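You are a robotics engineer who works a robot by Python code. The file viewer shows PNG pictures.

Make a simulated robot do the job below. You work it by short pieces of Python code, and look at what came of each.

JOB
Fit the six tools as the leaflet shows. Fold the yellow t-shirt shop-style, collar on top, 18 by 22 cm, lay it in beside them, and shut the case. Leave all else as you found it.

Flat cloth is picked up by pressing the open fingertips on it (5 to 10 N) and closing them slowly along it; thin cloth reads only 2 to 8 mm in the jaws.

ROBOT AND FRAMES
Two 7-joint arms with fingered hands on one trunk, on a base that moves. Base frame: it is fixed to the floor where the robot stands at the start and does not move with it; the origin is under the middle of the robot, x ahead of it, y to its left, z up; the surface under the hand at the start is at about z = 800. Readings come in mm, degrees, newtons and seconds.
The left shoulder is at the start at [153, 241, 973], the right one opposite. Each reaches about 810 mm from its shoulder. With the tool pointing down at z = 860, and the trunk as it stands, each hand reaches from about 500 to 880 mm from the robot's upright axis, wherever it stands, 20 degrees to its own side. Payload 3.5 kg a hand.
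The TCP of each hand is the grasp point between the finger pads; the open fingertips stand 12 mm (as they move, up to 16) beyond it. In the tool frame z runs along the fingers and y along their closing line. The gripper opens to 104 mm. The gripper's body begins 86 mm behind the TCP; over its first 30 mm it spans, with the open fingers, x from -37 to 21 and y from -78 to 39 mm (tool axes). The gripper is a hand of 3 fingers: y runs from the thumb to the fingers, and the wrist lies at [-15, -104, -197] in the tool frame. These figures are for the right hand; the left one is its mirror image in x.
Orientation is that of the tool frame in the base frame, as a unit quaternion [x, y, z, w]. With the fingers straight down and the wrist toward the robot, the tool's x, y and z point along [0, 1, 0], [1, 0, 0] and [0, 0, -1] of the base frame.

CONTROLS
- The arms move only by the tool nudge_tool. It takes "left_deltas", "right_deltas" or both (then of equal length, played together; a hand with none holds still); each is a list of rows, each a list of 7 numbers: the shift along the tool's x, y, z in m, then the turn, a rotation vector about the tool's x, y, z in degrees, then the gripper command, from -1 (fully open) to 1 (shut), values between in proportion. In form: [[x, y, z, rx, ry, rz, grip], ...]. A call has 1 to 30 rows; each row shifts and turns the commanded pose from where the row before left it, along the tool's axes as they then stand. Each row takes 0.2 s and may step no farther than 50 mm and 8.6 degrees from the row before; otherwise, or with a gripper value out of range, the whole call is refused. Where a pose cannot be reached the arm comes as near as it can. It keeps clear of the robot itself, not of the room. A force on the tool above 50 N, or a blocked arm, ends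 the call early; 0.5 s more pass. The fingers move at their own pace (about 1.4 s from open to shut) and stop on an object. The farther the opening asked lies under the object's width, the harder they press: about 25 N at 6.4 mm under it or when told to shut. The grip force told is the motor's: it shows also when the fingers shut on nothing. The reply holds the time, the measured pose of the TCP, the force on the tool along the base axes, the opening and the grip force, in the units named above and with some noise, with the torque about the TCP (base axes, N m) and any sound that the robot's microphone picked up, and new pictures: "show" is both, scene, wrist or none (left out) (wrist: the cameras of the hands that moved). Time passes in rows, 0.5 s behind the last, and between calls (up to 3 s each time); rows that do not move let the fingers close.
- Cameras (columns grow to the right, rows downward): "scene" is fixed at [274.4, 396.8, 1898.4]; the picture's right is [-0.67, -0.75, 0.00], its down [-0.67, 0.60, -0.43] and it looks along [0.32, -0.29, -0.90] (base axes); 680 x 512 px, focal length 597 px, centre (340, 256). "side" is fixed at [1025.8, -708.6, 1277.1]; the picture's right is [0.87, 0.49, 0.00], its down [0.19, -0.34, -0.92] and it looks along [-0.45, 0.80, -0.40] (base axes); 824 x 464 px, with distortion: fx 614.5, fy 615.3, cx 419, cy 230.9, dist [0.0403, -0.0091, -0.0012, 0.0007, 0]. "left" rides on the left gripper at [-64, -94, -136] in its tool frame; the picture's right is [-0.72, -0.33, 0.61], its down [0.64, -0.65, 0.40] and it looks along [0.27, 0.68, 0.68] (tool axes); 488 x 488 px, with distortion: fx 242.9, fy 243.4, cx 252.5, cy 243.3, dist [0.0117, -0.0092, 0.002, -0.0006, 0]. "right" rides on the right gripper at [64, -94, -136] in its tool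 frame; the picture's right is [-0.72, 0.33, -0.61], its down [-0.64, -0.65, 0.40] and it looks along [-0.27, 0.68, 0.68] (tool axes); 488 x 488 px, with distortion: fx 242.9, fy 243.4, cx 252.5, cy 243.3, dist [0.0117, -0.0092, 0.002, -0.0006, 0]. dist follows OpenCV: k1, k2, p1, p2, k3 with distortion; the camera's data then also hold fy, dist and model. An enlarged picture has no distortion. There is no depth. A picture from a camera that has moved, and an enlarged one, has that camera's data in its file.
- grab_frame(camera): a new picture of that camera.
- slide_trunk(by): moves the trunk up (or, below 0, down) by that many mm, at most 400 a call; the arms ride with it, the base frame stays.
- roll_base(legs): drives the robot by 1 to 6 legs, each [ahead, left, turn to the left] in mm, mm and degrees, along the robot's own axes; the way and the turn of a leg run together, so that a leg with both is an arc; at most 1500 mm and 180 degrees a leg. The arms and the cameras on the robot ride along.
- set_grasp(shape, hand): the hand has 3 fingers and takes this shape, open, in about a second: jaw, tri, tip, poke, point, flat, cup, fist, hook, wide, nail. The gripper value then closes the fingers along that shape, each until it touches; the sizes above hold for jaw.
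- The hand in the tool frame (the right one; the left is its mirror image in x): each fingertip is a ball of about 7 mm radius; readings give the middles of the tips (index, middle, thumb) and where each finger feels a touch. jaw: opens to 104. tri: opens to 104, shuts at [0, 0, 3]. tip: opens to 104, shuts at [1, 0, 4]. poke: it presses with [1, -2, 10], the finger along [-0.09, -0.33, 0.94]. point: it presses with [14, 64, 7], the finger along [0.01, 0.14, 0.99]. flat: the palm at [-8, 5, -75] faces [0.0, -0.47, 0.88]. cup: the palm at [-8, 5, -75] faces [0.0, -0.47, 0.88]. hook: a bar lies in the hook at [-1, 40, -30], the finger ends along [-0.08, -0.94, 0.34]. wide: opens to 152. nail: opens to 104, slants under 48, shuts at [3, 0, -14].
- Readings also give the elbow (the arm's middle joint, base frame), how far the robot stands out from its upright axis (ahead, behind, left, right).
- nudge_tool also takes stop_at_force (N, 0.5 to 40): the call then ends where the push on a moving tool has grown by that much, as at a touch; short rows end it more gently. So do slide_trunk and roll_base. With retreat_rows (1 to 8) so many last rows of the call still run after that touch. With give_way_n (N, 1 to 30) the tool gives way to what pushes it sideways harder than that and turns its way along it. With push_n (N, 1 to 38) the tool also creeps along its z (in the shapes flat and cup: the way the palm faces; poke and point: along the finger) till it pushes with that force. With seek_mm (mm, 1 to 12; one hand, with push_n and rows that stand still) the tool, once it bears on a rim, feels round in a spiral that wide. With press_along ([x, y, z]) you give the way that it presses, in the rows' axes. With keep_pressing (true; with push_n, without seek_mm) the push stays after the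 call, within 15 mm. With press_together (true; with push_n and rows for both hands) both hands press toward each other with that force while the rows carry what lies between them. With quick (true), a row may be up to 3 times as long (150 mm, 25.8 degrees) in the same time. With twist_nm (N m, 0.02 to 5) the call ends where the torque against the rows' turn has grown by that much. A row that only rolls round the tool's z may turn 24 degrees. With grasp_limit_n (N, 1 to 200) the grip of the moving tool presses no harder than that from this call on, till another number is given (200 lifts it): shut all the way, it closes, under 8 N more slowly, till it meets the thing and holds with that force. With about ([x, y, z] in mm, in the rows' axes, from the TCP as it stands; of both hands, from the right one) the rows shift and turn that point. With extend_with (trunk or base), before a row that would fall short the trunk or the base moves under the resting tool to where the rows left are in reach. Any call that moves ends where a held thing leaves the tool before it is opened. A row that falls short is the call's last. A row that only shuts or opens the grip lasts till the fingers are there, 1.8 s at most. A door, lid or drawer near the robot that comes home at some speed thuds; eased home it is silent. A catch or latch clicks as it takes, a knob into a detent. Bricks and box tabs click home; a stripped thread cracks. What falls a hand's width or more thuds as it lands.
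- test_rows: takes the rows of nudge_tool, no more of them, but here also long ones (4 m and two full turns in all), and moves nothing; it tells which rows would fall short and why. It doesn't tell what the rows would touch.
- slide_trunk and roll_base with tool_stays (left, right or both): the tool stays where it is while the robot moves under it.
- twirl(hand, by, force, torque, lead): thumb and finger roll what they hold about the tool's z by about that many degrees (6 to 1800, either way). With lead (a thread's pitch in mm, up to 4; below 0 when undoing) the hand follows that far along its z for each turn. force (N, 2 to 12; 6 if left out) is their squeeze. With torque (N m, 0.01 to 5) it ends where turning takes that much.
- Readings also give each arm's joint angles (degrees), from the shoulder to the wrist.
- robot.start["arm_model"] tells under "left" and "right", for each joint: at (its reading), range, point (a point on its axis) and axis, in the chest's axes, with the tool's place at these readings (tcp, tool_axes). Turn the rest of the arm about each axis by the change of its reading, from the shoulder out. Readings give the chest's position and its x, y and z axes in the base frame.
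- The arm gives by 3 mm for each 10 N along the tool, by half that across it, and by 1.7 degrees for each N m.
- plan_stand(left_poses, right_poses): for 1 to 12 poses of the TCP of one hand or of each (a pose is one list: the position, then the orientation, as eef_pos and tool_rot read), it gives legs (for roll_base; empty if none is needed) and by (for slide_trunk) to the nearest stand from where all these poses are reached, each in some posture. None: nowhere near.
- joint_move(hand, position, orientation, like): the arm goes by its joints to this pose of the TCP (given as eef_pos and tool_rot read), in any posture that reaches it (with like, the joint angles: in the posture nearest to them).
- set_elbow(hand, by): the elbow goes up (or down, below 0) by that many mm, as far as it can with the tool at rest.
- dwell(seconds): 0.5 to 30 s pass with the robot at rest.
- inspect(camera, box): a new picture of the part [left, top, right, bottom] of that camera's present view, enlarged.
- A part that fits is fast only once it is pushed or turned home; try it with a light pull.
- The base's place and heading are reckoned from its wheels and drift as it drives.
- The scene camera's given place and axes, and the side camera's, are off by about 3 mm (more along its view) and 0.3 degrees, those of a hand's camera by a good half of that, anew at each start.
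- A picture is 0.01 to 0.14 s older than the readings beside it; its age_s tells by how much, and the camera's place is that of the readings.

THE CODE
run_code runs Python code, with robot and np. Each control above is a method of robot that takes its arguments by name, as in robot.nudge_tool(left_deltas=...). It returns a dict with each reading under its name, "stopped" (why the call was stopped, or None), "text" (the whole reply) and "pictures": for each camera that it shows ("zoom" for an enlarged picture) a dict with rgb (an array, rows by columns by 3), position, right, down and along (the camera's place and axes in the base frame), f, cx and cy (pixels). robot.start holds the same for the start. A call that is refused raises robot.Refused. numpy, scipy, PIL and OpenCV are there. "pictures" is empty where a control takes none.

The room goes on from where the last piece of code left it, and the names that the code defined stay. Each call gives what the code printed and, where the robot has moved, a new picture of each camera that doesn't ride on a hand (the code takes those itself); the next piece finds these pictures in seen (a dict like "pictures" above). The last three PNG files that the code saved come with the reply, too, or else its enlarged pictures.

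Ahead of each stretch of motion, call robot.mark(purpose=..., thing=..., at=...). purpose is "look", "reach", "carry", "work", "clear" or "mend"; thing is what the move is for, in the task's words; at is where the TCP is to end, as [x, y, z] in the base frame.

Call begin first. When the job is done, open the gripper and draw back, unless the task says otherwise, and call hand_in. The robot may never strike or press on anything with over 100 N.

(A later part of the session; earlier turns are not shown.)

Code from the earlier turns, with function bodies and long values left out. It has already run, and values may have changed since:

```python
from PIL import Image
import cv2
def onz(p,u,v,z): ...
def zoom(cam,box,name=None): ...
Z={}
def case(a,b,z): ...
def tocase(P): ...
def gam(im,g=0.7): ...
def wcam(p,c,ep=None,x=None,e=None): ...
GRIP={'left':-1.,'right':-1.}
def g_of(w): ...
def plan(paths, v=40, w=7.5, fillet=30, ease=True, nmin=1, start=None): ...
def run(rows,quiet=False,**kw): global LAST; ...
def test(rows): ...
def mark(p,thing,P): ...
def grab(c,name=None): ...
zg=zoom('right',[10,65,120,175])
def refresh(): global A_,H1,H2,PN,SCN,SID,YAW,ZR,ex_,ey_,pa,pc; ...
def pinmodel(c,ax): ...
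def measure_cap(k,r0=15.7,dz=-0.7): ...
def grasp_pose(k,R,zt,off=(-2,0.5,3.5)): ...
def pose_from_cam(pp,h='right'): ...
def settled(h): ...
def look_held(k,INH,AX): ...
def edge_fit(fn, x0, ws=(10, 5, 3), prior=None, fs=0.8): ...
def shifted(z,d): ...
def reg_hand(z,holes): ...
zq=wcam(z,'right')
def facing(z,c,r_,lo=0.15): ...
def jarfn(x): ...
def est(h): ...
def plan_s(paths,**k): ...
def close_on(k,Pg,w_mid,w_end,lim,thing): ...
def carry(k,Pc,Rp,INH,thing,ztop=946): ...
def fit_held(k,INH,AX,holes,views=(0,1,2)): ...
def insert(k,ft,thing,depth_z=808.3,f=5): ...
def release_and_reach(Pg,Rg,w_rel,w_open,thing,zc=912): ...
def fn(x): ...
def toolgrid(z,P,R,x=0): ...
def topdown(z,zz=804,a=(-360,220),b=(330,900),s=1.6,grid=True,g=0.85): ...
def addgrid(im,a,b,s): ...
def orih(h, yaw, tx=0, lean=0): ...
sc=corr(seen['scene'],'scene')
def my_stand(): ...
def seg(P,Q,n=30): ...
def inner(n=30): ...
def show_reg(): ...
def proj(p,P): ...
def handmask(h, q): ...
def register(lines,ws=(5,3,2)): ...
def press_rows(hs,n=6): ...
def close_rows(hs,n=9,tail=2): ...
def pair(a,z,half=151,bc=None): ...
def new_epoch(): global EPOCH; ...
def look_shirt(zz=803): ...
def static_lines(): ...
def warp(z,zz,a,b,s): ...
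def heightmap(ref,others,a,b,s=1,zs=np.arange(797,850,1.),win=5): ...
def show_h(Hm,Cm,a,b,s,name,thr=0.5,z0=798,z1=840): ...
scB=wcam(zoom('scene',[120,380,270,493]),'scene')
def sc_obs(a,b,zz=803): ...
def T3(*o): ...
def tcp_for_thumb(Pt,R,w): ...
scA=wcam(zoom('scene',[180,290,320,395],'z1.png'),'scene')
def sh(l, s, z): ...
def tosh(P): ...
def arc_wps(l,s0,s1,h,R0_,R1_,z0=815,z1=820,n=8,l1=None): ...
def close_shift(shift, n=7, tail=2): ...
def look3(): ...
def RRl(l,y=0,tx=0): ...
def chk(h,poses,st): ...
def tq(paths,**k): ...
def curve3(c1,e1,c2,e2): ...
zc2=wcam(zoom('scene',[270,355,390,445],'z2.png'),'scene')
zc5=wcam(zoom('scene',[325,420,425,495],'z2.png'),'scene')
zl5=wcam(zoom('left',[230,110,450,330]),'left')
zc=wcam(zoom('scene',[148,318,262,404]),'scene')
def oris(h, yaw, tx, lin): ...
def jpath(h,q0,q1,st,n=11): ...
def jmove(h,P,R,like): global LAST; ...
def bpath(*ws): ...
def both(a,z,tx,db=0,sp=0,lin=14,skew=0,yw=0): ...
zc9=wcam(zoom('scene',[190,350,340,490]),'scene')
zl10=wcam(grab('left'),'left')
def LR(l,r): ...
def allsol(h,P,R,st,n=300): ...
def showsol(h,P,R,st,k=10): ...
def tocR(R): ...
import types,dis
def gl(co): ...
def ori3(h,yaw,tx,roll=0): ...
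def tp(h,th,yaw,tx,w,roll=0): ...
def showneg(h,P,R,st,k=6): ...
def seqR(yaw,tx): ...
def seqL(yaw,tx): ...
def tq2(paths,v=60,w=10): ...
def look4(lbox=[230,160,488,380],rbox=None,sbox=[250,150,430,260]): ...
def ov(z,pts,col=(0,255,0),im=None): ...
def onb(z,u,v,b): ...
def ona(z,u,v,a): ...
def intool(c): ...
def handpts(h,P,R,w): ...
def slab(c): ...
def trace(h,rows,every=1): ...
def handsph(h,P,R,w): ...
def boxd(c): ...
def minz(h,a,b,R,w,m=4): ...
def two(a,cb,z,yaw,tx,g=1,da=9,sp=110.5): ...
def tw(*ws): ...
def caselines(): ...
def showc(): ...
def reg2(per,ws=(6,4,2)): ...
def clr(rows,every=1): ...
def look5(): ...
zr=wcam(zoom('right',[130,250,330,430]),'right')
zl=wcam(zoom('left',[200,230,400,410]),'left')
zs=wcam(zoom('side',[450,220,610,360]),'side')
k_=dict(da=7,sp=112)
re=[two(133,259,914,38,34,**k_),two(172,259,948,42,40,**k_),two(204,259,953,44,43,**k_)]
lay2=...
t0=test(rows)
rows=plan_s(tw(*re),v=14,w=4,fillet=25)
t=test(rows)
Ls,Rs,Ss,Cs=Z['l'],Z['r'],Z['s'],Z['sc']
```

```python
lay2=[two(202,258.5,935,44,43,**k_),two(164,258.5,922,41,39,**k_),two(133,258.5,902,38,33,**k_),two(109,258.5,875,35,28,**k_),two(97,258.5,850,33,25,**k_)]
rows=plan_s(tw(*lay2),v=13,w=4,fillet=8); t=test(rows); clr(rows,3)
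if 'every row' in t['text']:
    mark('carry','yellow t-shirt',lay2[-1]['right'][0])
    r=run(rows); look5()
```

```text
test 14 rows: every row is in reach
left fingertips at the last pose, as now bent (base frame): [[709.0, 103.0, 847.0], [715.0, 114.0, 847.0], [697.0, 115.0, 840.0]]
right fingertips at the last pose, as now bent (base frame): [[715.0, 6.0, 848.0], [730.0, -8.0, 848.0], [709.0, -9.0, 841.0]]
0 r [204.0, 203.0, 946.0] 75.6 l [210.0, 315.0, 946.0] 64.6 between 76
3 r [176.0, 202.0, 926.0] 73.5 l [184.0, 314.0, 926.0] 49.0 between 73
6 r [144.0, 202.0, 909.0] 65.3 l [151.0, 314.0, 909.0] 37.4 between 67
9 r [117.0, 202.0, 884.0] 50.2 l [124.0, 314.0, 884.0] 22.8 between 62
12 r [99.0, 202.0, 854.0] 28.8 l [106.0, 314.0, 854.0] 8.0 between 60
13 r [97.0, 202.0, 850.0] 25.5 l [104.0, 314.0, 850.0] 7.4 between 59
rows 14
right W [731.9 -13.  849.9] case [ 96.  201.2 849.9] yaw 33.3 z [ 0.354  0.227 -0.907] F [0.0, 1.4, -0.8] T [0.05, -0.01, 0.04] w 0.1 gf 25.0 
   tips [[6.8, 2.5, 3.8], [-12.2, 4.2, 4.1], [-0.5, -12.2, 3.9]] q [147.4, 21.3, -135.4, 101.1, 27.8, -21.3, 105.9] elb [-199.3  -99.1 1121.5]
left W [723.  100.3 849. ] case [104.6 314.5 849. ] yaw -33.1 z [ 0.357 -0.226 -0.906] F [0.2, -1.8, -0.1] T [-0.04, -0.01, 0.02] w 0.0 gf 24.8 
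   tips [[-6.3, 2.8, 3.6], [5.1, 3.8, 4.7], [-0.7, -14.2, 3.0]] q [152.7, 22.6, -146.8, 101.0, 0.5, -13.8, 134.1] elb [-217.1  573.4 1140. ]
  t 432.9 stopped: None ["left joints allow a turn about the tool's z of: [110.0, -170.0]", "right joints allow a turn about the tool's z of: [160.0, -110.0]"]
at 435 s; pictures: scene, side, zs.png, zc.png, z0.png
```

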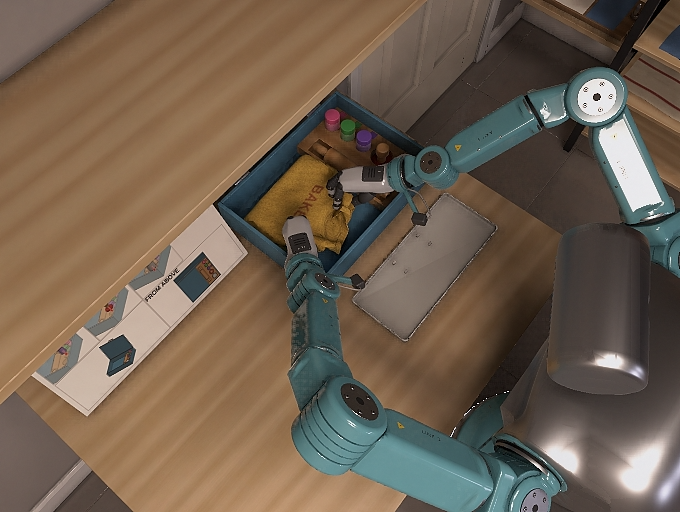

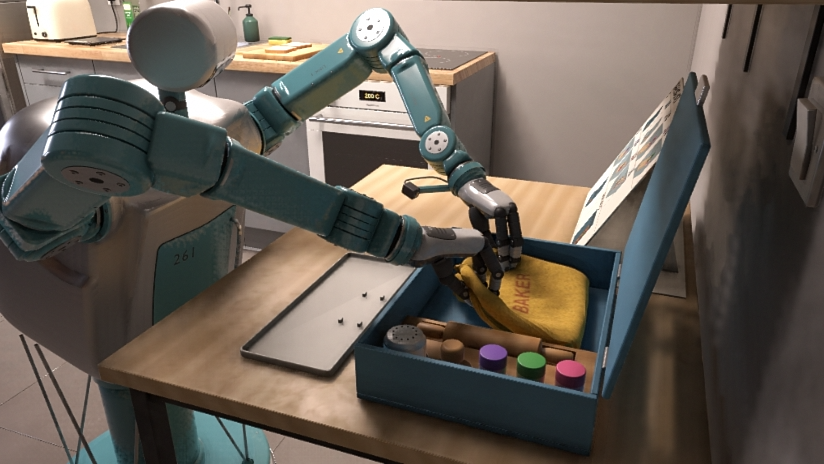

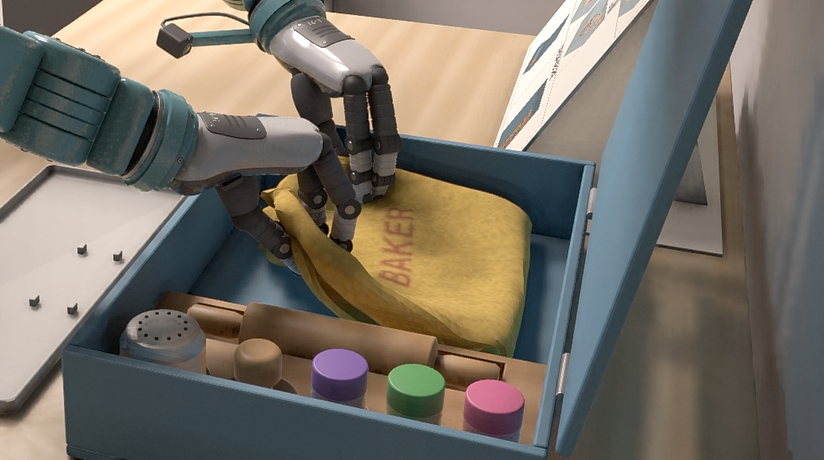

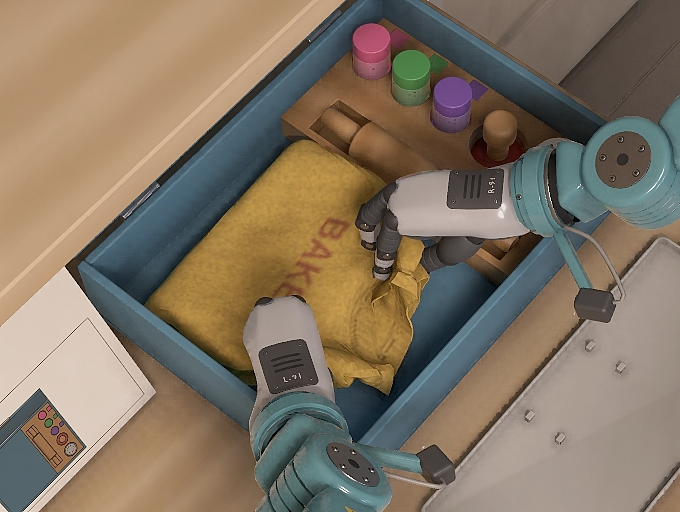

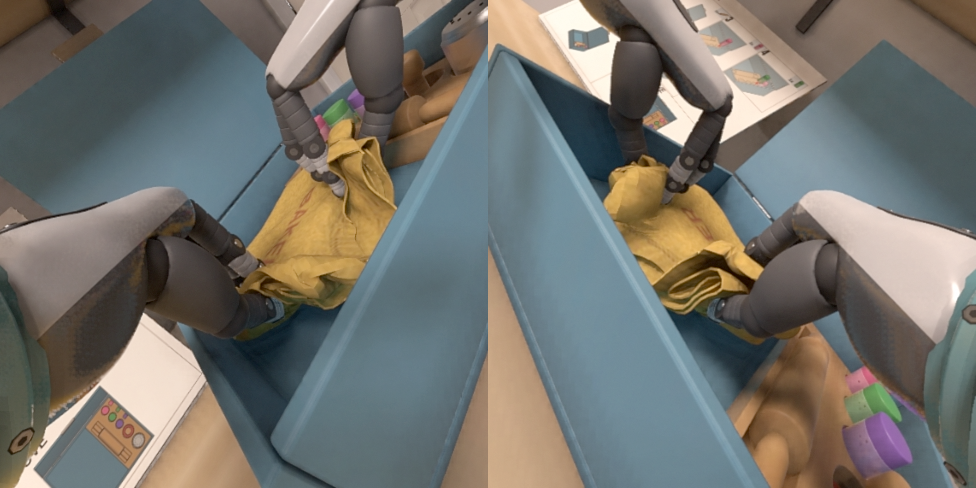

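```python
Ls,Rs,Ss,Cs=Z['l'],Z['r'],Z['s'],Z['sc']
Image.fromarray(topdown(Cs,828,a=(-20,290),b=(100,390),s=2.6)).save('a3.png')
print('fold R',T3((Cs,298,141),(Ss,512,352)),'fold L',T3((Cs,147,303),(Ss,529,215)))
print('B',T3((Cs,328,228),(Ss,396,277)),'K',T3((Cs,302,272),(Ss,400,238)))
print('collar tip',T3((Cs,388,394),(Ss,270,262)), tocase(onz(Cs,388,394,815)))
zs=wcam(zoom('side',[440,230,600,360]),'side'); Image.fromarray(gam(zs['rgb'],0.55)).save('a2.png')
```

```text
fold R (array([236.2, 152.1, 831.3]), [1.4, 1.4]) fold L (array([226.4, 345.1, 831.6]), [0.2, 0.2])
B (array([154.3, 204.6, 840.6]), [1.9, 1.9]) K (array([144.7, 250.9, 844.5]), [0.6, 0.6])
collar tip (array([ 41. , 271.7, 792.5]), [1.7, 1.7]) [ 32.5 279.4 815. ]
at 435 s; pictures: a3.png, a2.png
```

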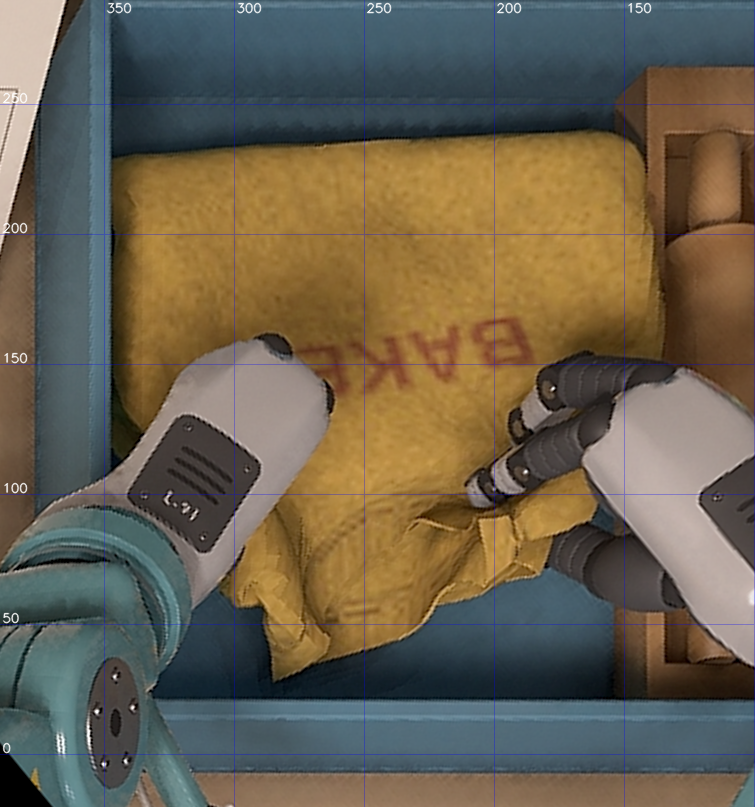

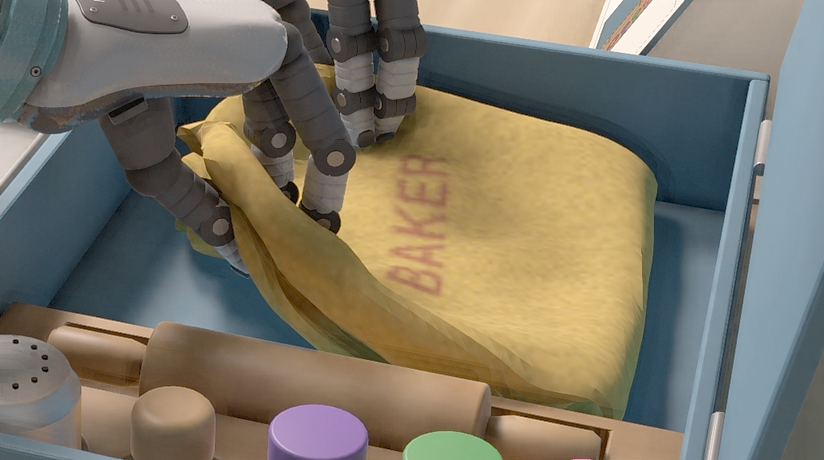

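```python
def wp(h,a,b,z,yaw,tx,g,lin=0): return (case(a,b,z),oris(h,yaw*(1 if h=='right' else -1),tx,lin),g)
rel={'right':[wp('right',95,203,833,33,25,1),wp('right',91,201,834,33,25,g_of(24)),wp('right',72,192,860,33,25,g_of(28)),wp('right',40,165,945,36,22,g_of(34))],
     'left':[wp('left',102,313,845,32,24,1),wp('left',97,312,848,31,24,g_of(24)),wp('left',76,314,874,31,24,g_of(28)),wp('left',40,345,950,36,22,g_of(34))]}
r1=plan_s({h:v[:3] for h,v in rel.items()},v=8,w=4,fillet=4,ease=False)
G0=dict(GRIP); GRIP.update({h:rel[h][2][2] for h in rel})
r2=plan({h:v[3:] for h,v in rel.items()},v=20,w=4,start={h:rel[h][2][:2] for h in rel}); GRIP.update(G0)
rows={k_2:r1[k_2]+r2[k_2] for k_2 in r1}; t=test(rows); clr(rows)
if 'every row' in t['text']:
    mark('clear','yellow t-shirt',rel['right'][-1][0])
    r=run(rows); look5()
```

```text
test 15 rows: every row is in reach
left fingertips at the last pose, as now bent (base frame): [[640.0, 124.0, 948.0], [647.0, 134.0, 947.0], [628.0, 136.0, 941.0]]
right fingertips at the last pose, as now bent (base frame): [[665.0, -40.0, 943.0], [679.0, -53.0, 943.0], [659.0, -55.0, 937.0]]
0 r [96.0, 202.0, 842.0] 20.9 l [103.0, 314.0, 847.0] 8.3 between 58
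1 r [95.0, 203.0, 834.0] 17.4 l [102.0, 313.0, 846.0] 8.2 between 58
2 r [93.0, 202.0, 834.0] 15.0 l [99.0, 312.0, 847.0] 9.5 between 56
3 r [90.0, 200.0, 836.0] 12.6 l [96.0, 312.0, 850.0] 9.4 between 54
4 r [85.0, 198.0, 842.0] 11.2 l [91.0, 313.0, 856.0] 10.4 between 56
5 r [81.0, 196.0, 848.0] 11.8 l [86.0, 313.0, 862.0] 12.7 between 59
6 r [76.0, 194.0, 854.0] 11.4 l [81.0, 314.0, 868.0] 16.1 between 61
7 r [72.0, 192.0, 860.0] 9.5 l [76.0, 314.0, 874.0] 17.8 between 63
8 r [69.0, 189.0, 868.0] 13.1 l [72.0, 317.0, 881.0] 18.6 between 68
9 r [63.0, 185.0, 883.0] 18.8 l [66.0, 322.0, 895.0] 19.9 between 77
10 r [58.0, 180.0, 898.0] 22.9 l [60.0, 328.0, 908.0] 21.6 between 85
11 r [52.0, 175.0, 913.0] 28.0 l [54.0, 333.0, 921.0] 29.2 between 94
12 r [46.0, 170.0, 928.0] 36.8 l [47.0, 339.0, 935.0] 40.1 between 103
13 r [42.0, 167.0, 940.0] 46.3 l [42.0, 343.0, 945.0] 50.1 between 110
14 r [40.0, 165.0, 945.0] 50.9 l [40.0, 345.0, 950.0] 54.6 between 113
rows 15
right W [680.5 -59.2 946.8] case [ 38.1 163.4 946.8] yaw 35.6 z [ 0.304  0.223 -0.926] F [-0.2, 0.4, -0.1] T [-0.01, -0.02, 0.01] w 35.0 gf 0.1 
   tips [[6.6, 24.4, 4.0], [-10.9, 22.5, 4.3], [-1.6, -24.2, 3.3]] q [152.8, 39.1, -118.0, 110.8, 73.4, -32.0, 55.0] elb [-243.5 -179.1 1125.4]
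left W [655.  121.7 951.4] case [ 40.7 346.2 951.4] yaw -36.0 z [ 0.311 -0.222 -0.924] F [0.2, -0.3, -0.2] T [0.01, -0.02, 0.04] w 34.9 gf 0.1 
   tips [[-5.9, 23.9, 4.5], [10.9, 23.8, 3.9], [-0.1, -23.4, 3.6]] q [133.6, 50.2, -93.2, 110.4, 77.0, -44.9, 35.8] elb [-252.3  686.1 1044.6]
  t 439.8 stopped: None ["left joints allow a turn about the tool's z of: [170.0, -160.0]", "right joints allow a turn about the tool's z of: [170.0, -10.0]"]
at 440 s; pictures: scene, side, zs.png, zc.png, z0.png
```

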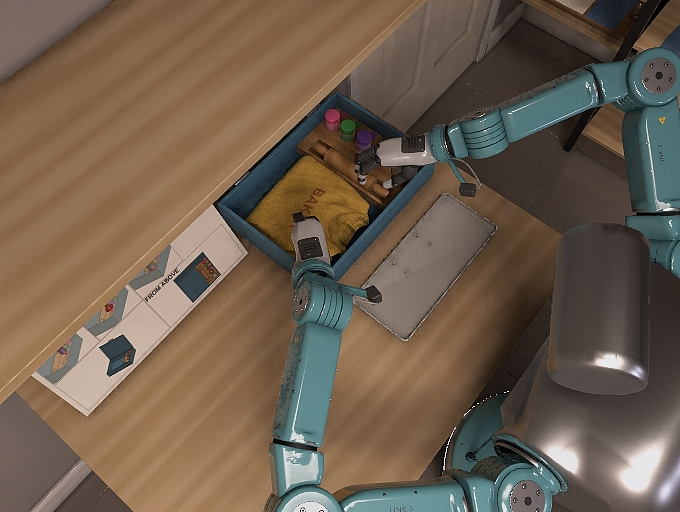

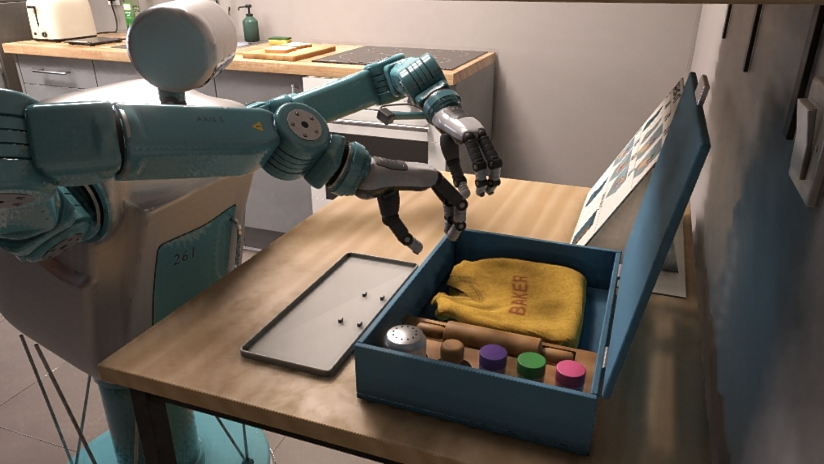

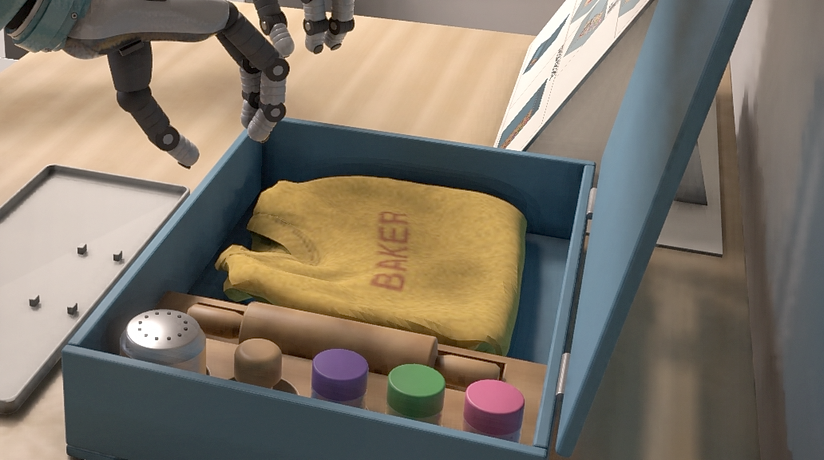

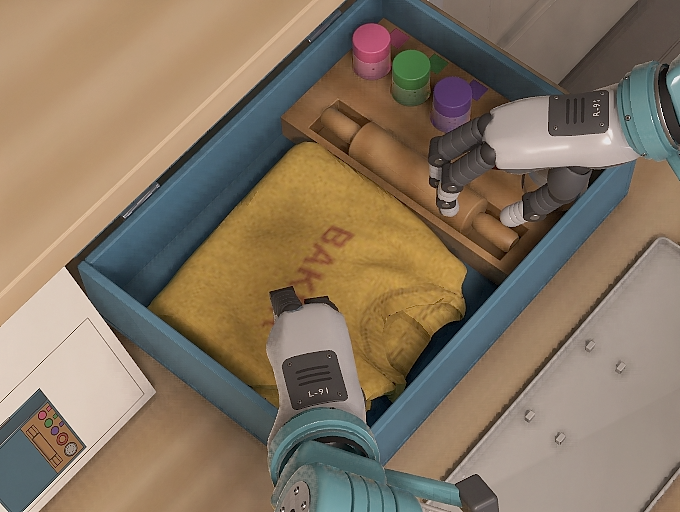

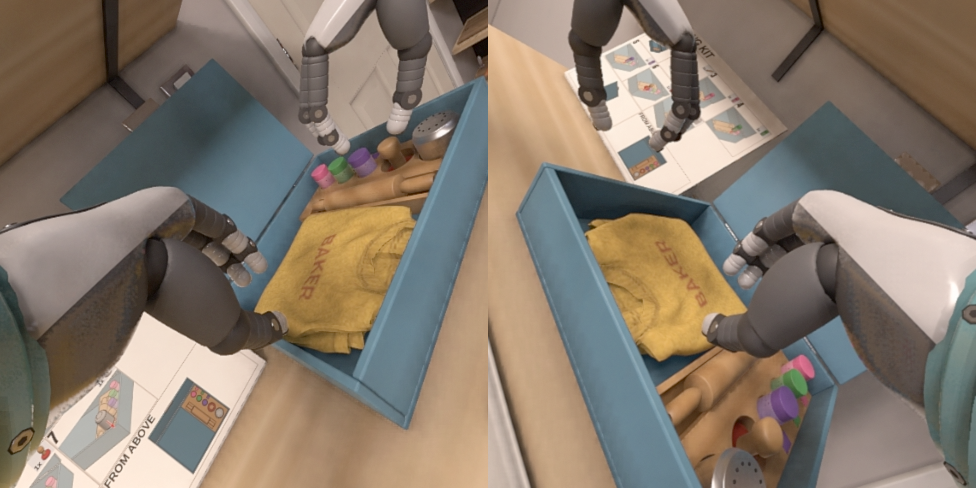

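```python
V4={}
V4['l']=wcam(zoom('left',[245,190,425,370]),'left'); V4['r']=wcam(zoom('right',[85,195,275,385]),'right')
V4['s']=wcam(zoom('side',[420,240,600,360]),'side'); V4['c']=wcam(zoom('scene',[235,140,385,275]),'scene')
Image.fromarray(np.hstack([gam(V4['l']['rgb'],0.65),gam(V4['r']['rgb'],0.65)])).save('a1.png')
Image.fromarray(gam(V4['s']['rgb'],0.65)).save('a2.png')
Image.fromarray(topdown(V4['c'],828,a=(-10,270),b=(120,380),s=3)).save('a3.png')
print(tocase(V4['c']['position']),tocase(V4['s']['position']),tocase(V4['l']['position']),tocase(V4['r']['position']))
```

```text
[-295.2  676.7 1896. ] [ 277.4 -530.7 1274.8] [-110.3  375.3 1039.3] [-113.4  135.5 1038. ]
at 440 s; pictures: a1.png, a2.png, a3.png
```

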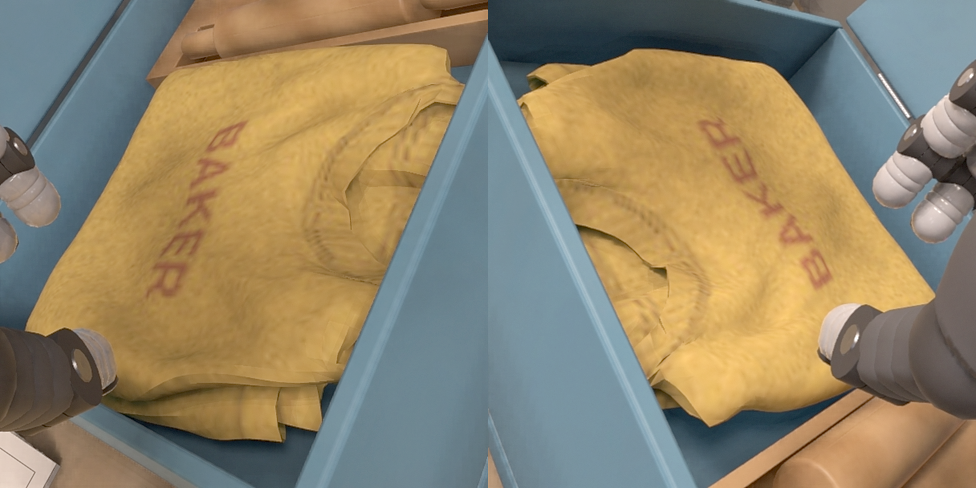

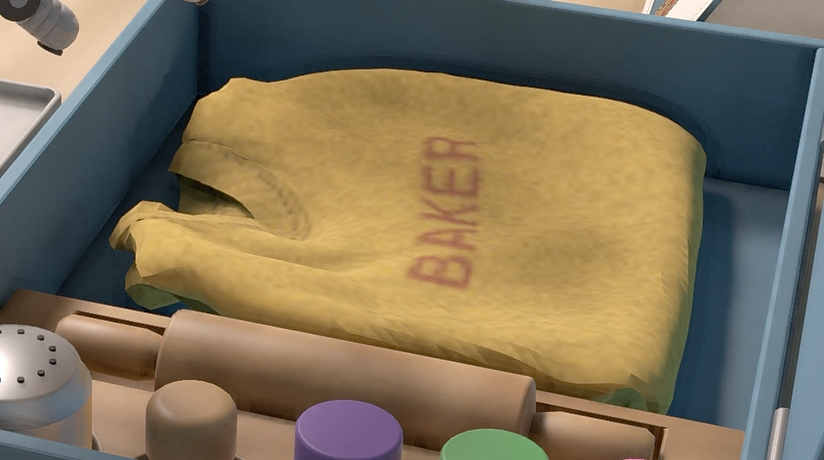

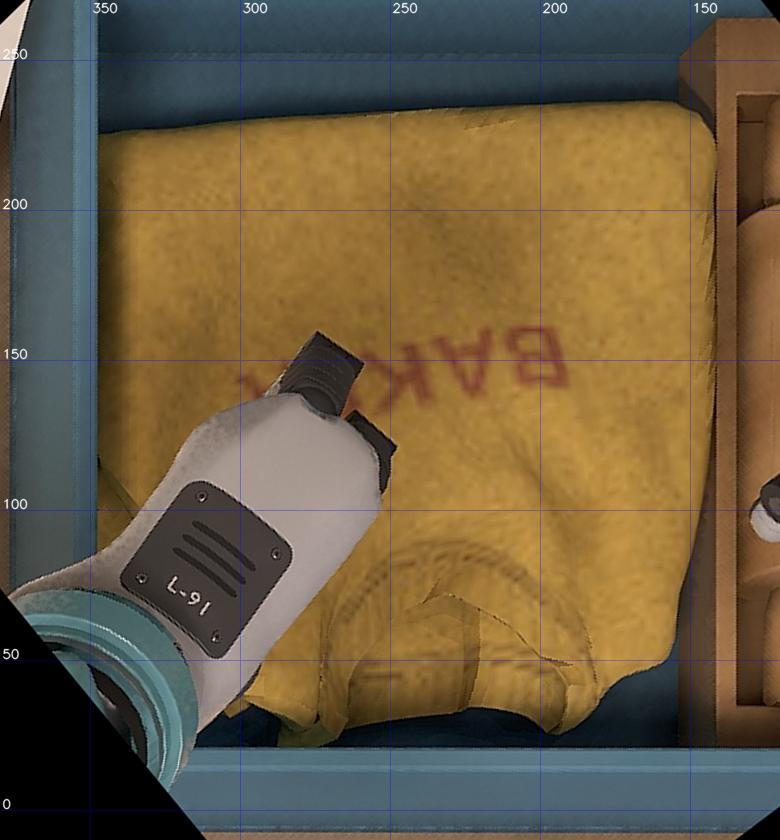

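```python
l_,r_,s_,c_=V4['l'],V4['r'],V4['s'],V4['c']
print('left lower edge',[tocase(onz(l_,*uv,815)).tolist() for uv in[(110,403),(150,419),(200,432),(250,440),(282,441),(320,428)]])
print('left top edge',[tocase(onz(l_,*uv,832)).tolist() for uv in[(28,325),(115,396),(175,390),(250,386),(330,383)]])
print('right edge',[tocase(onz(r_,*uv,826)).tolist() for uv in[(224,426),(260,411),(300,408),(345,397),(372,386)]])
print('hem L corner',T3((l_,282,441),(r_,42,78)))
print('fold L',T3((l_,30,322),(r_,288,68)),T3((r_,288,68),(s_,703,150)))
print('R shoulder',T3((l_,446,50),(r_,224,426)),T3((r_,224,426),(s_,138,275)))
print('B',T3((l_,230,135),(r_,328,272)),T3((l_,230,135),(s_,440,272)),'R',T3((l_,165,280),(r_,228,133)),T3((l_,165,280),(s_,450,150)))
for nm,P_ in[('rack top edge',case(100,144,833)),('left floor',case(80,361,807))]: print(nm,proj(r_,P_).round(),proj(l_,P_).round())
print('rack edge seen by right',[tocase(onz(r_,*uv,833)).tolist() for uv in[(260,487),(388,398)]],'left wall foot by left',[tocase(onz(l_,*uv,807)).tolist() for uv in[(195,447),(250,465)]],'left rim inner',[tocase(onz(l_,*uv,873.7)).tolist() for uv in[(105,403),(262,487)]])
im=np.hstack([topdown(l_,822,a=(-10,270),b=(120,380),s=2),topdown(r_,822,a=(-10,270),b=(120,380),s=2)]); Image.fromarray(im).save('a1.png')
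```

```text
left lower edge [[151.5, 352.1, 815.0], [123.4, 349.8, 815.0], [95.2, 344.8, 815.0], [72.1, 338.9, 815.0], [59.6, 334.2, 815.0], [48.1, 324.4, 815.0]]
left top edge [[224.8, 337.7, 832.0], [131.0, 350.1, 832.0], [100.8, 336.6, 832.0], [68.3, 323.7, 832.0], [39.3, 312.6, 832.0]]
right edge [[58.4, 160.7, 826.0], [76.5, 159.2, 826.0], [95.8, 152.3, 826.0], [123.0, 146.3, 826.0], [143.1, 143.9, 826.0]]
hem L corner (array([ 53.3, 335.8, 823.5]), [0.1, 0.1])
fold L (array([200.6, 338.6, 847. ]), [0.1, 0.1]) (array([224.6, 352.8, 828.6]), [3.9, 3.9])
R shoulder (array([ 50. , 159.5, 836. ]), [0.3, 0.3]) (array([ 48.1, 159.1, 838.5]), [0.2, 0.2])
B (array([145.8, 202.7, 835.8]), [0.3, 0.3]) (array([147.2, 202.3, 835.6]), [0.4, 0.4]) R (array([131. , 293. , 837.6]), [1.2, 1.2]) (array([132.2, 292.6, 837.7]), [0.4, 0.4])
rack top edge [[326. 414.]] [[355.  45.]]
left floor [[62. 65.]] [[221. 494.]]
rack edge seen by right [[55.2, 135.3, 833.0], [140.4, 135.1, 833.0]] left wall foot by left [[101.4, 350.2, 807.0], [73.9, 346.2, 807.0]] left rim inner [[85.3, 359.0, 873.7], [14.9, 358.2, 873.7]]
at 440 s; pictures: a1.png
```

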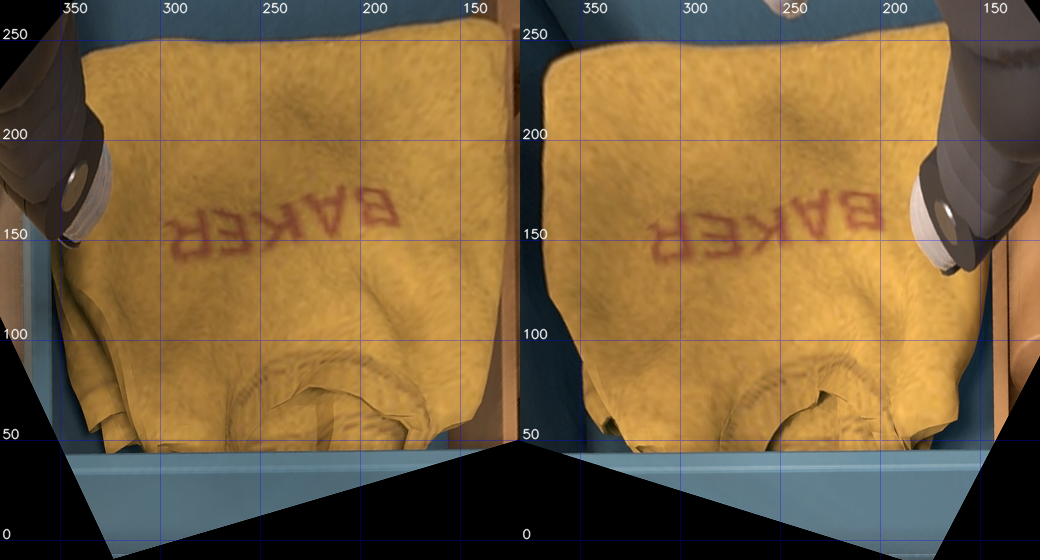

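```python
import os, glob
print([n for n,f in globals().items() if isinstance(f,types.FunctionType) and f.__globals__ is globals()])
print(list(Z.keys()))
fs=sorted(glob.glob('*.png'),key=os.path.getmtime); print(os.getcwd(),len(fs),fs[-40:])
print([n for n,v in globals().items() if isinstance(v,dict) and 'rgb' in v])
```

```text
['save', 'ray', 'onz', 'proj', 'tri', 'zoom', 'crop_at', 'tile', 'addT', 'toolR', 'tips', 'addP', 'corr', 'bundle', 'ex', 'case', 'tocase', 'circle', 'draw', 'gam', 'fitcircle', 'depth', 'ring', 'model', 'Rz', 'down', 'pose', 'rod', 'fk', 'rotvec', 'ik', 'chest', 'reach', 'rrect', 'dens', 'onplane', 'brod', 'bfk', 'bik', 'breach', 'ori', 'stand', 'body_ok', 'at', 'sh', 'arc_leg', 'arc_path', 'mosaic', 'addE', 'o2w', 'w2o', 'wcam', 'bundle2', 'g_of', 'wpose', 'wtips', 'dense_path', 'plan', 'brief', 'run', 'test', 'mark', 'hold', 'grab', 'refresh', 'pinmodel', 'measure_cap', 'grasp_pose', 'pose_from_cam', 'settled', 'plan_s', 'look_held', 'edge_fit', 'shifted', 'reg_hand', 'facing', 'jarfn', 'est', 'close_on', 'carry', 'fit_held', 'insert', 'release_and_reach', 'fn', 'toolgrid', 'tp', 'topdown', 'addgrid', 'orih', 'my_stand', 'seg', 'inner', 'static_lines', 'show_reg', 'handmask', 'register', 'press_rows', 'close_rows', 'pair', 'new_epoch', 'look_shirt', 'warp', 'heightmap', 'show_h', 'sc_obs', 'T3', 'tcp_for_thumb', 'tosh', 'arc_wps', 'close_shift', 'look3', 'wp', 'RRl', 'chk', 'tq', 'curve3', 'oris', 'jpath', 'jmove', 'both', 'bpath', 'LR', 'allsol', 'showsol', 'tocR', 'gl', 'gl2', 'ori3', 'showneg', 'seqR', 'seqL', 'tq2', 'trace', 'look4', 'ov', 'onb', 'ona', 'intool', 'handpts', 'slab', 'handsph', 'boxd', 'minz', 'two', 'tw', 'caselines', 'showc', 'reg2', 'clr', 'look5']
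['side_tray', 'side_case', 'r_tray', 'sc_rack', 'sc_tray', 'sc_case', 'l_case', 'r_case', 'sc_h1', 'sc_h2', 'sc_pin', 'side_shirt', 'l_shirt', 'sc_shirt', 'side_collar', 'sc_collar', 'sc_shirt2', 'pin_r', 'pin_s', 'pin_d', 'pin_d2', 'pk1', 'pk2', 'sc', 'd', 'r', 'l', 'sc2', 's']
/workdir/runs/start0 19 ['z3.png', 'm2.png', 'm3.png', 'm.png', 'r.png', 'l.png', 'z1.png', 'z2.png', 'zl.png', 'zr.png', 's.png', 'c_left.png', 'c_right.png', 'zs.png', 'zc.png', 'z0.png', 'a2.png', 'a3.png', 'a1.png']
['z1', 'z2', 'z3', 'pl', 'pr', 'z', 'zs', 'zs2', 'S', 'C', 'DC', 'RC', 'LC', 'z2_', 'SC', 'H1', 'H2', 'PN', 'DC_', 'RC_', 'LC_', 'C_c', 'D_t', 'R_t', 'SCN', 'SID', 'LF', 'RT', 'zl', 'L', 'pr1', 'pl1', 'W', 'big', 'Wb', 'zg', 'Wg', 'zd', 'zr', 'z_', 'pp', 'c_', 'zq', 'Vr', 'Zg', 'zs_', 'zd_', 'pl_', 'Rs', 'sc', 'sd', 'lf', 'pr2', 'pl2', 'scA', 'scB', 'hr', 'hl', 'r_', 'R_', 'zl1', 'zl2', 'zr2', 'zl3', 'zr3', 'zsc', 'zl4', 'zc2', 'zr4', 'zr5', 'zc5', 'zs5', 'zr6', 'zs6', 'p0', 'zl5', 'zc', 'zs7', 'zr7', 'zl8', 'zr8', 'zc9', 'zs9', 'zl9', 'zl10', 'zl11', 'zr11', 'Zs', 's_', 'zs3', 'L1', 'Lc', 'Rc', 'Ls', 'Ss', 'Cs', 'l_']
at 440 s; pictures: none, as the robot has not moved
```

```python
cands={'sc_shirt':Z['sc_shirt'],'sc_shirt2':Z['sc_shirt2'],'sc2':Z['sc2'],'scA':scA,'scB':scB,'sc':sc,'zc':zc,'zc2':zc2,'zc5':zc5,'zc9':zc9,'zg':zg,'zq':zq}
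ims=[]
for n,z_0 in cands.items():
    im=Image.fromarray(z_0['rgb']).resize((340,256)); im=np.array(im); cv2.putText(im,n,(4,16),0,0.6,(0,255,0),2); ims.append(im)
Image.fromarray(np.vstack([np.hstack(ims[i:i+4]) for i in range(0,12,4)])).save('a1.png')
c2={n:globals()[n] for n in ['zs5','zs6','zs7','zs9','zs_','zd','zd_','sd','zr4','zr5','zl5','zl10']}
ims=[]
for n,z_0 in c2.items():
    im=Image.fromarray(z_0['rgb']).resize((340,220)); im=np.array(im); cv2.putText(im,n,(4,16),0,0.6,(0,255,0),2); ims.append(im)
Image.fromarray(np.vstack([np.hstack(ims[i:i+4]) for i in range(0,12,4)])).save('a2.png')
```

```text
at 440 s; pictures: a1.png, a2.png
```

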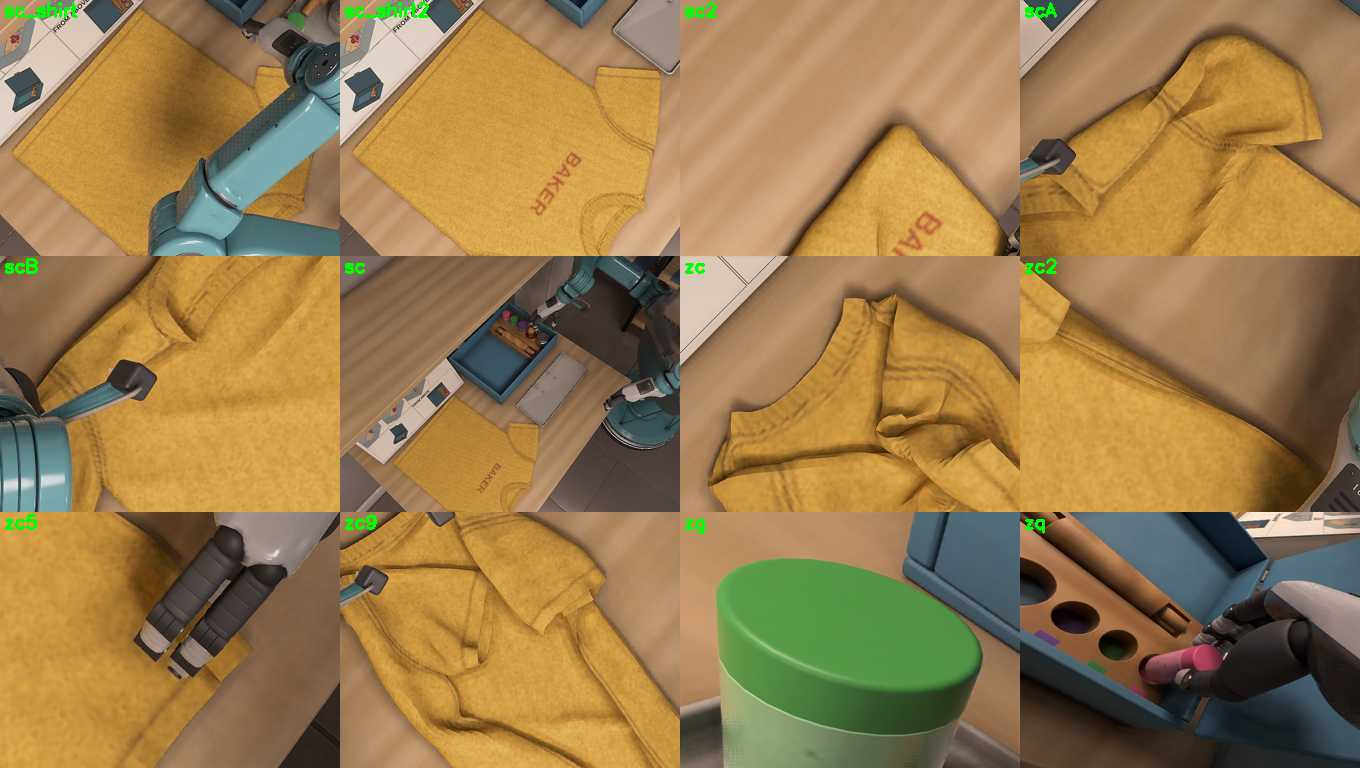

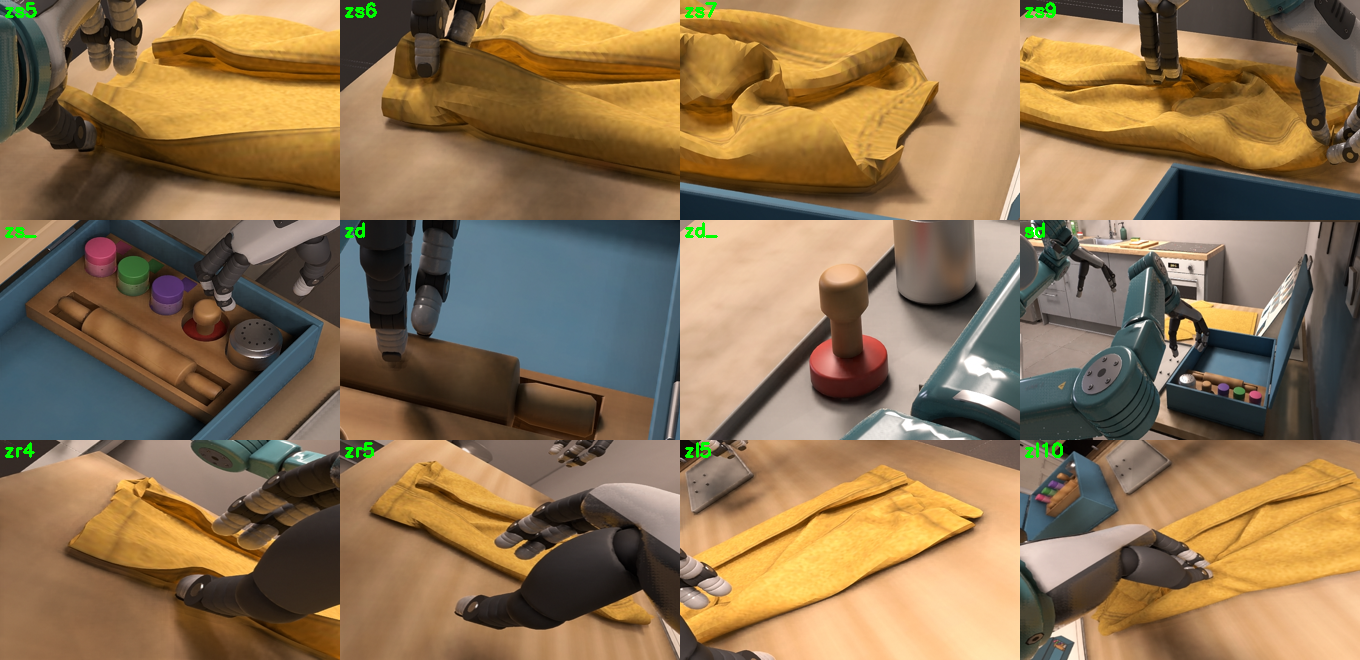

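```python
Image.fromarray(topdown(Z['sc_shirt2'],803,a=(-360,200),b=(330,900),s=1.4)).save('a1.png')
Image.fromarray(topdown(zc9,812,a=(-200,200),b=(480,800),s=2)).save('a2.png')
Image.fromarray(np.hstack([topdown(zl10,812,a=(-360,200),b=(480,800),s=1.5),topdown(zl5,812,a=(-360,200),b=(480,800),s=1.5)])).save('a3.png')
```

```text
at 440 s; pictures: a1.png, a2.png, a3.png
```

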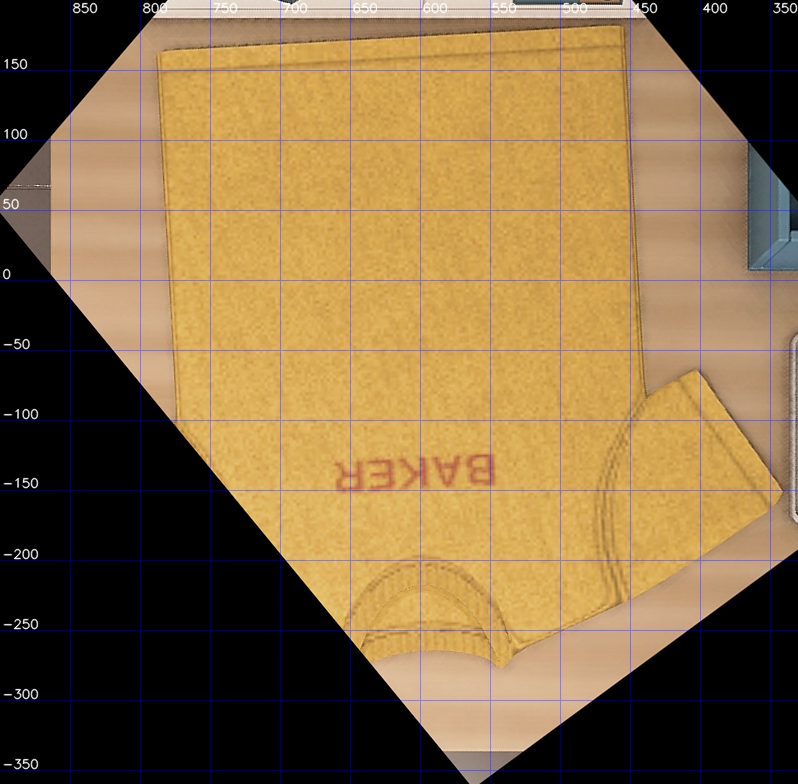

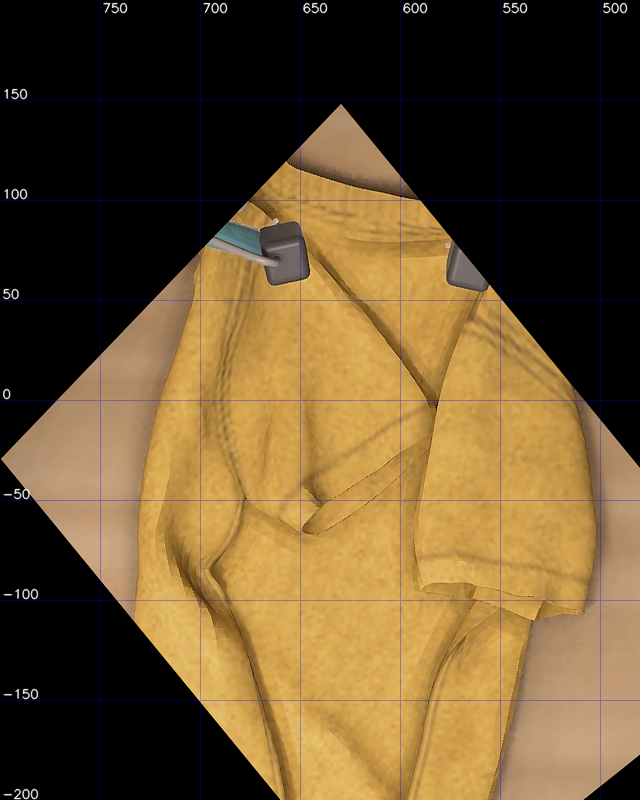

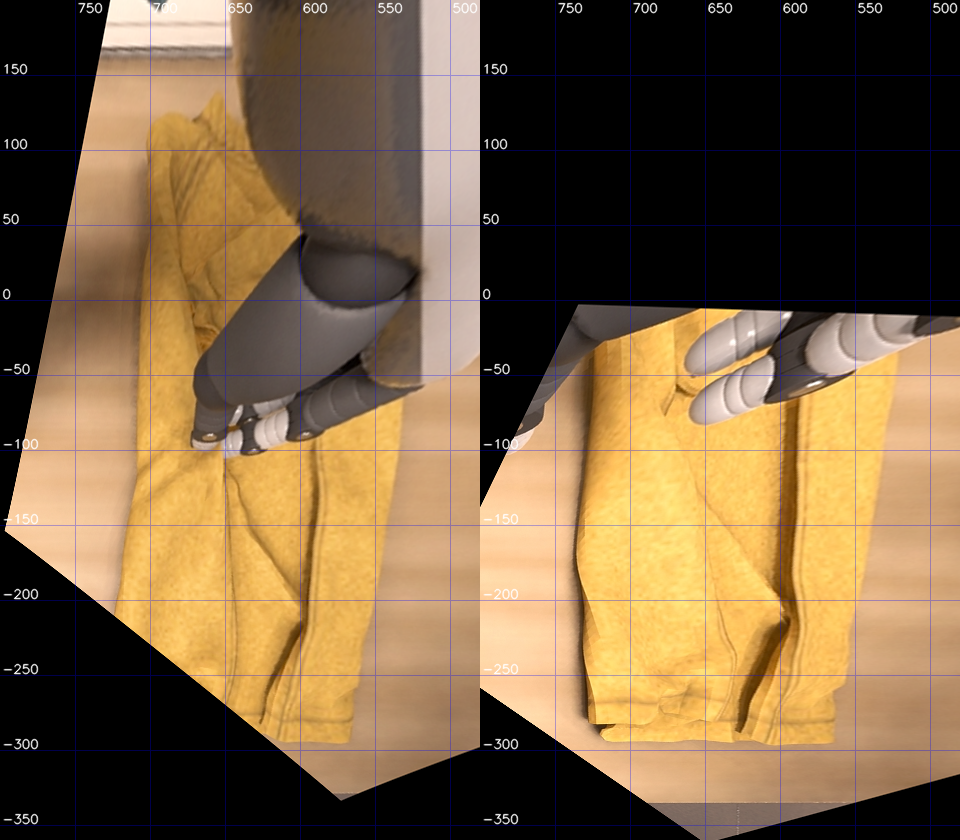

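```python
tk=[wp('left',140,275,905,8,6,g_of(66)),wp('left',160,262,860,0,0,g_of(70)),wp('left',160,262,832,0,0,g_of(70))]
rows=plan_s({'left':tk},v=28,w=7,fillet=25); t=test(rows); clr(rows,2)
c,rad=handsph('left',tk[-1][0],tk[-1][1],70); c2,rad2=handsph('right',*est('right'),35); print('between',(np.linalg.norm(c[:,None]-c2[None],axis=2)-rad[:,None]-rad2[None]).min())
for w_ in tk: 
    c,rad=handsph('left',w_[0],w_[1],70); print((np.linalg.norm(c[:,None]-c2[None],axis=2)-rad[:,None]-rad2[None]).min(), c[-1])
```

```text
test 9 rows: every row is in reach
left fingertips at the last pose, as now bent (base frame): [[794.0, 65.0, 826.0], [792.0, 82.0, 826.0], [746.0, 63.0, 828.0]]
0 l [52.0, 338.0, 946.0] 50.9
2 l [93.0, 309.0, 927.0] 49.5
4 l [133.0, 280.0, 906.0] 70.2
6 l [158.0, 263.0, 863.0] 41.6
8 l [160.0, 262.0, 832.0] 35.2
between -13.767397094295216
20.65690837867338 [  24.4  226.6 1030.4]
-19.32995480698613 [ 66. 198. 996.]
-13.767397094295216 [ 66. 198. 968.]
at 440 s; pictures: scene, side
```

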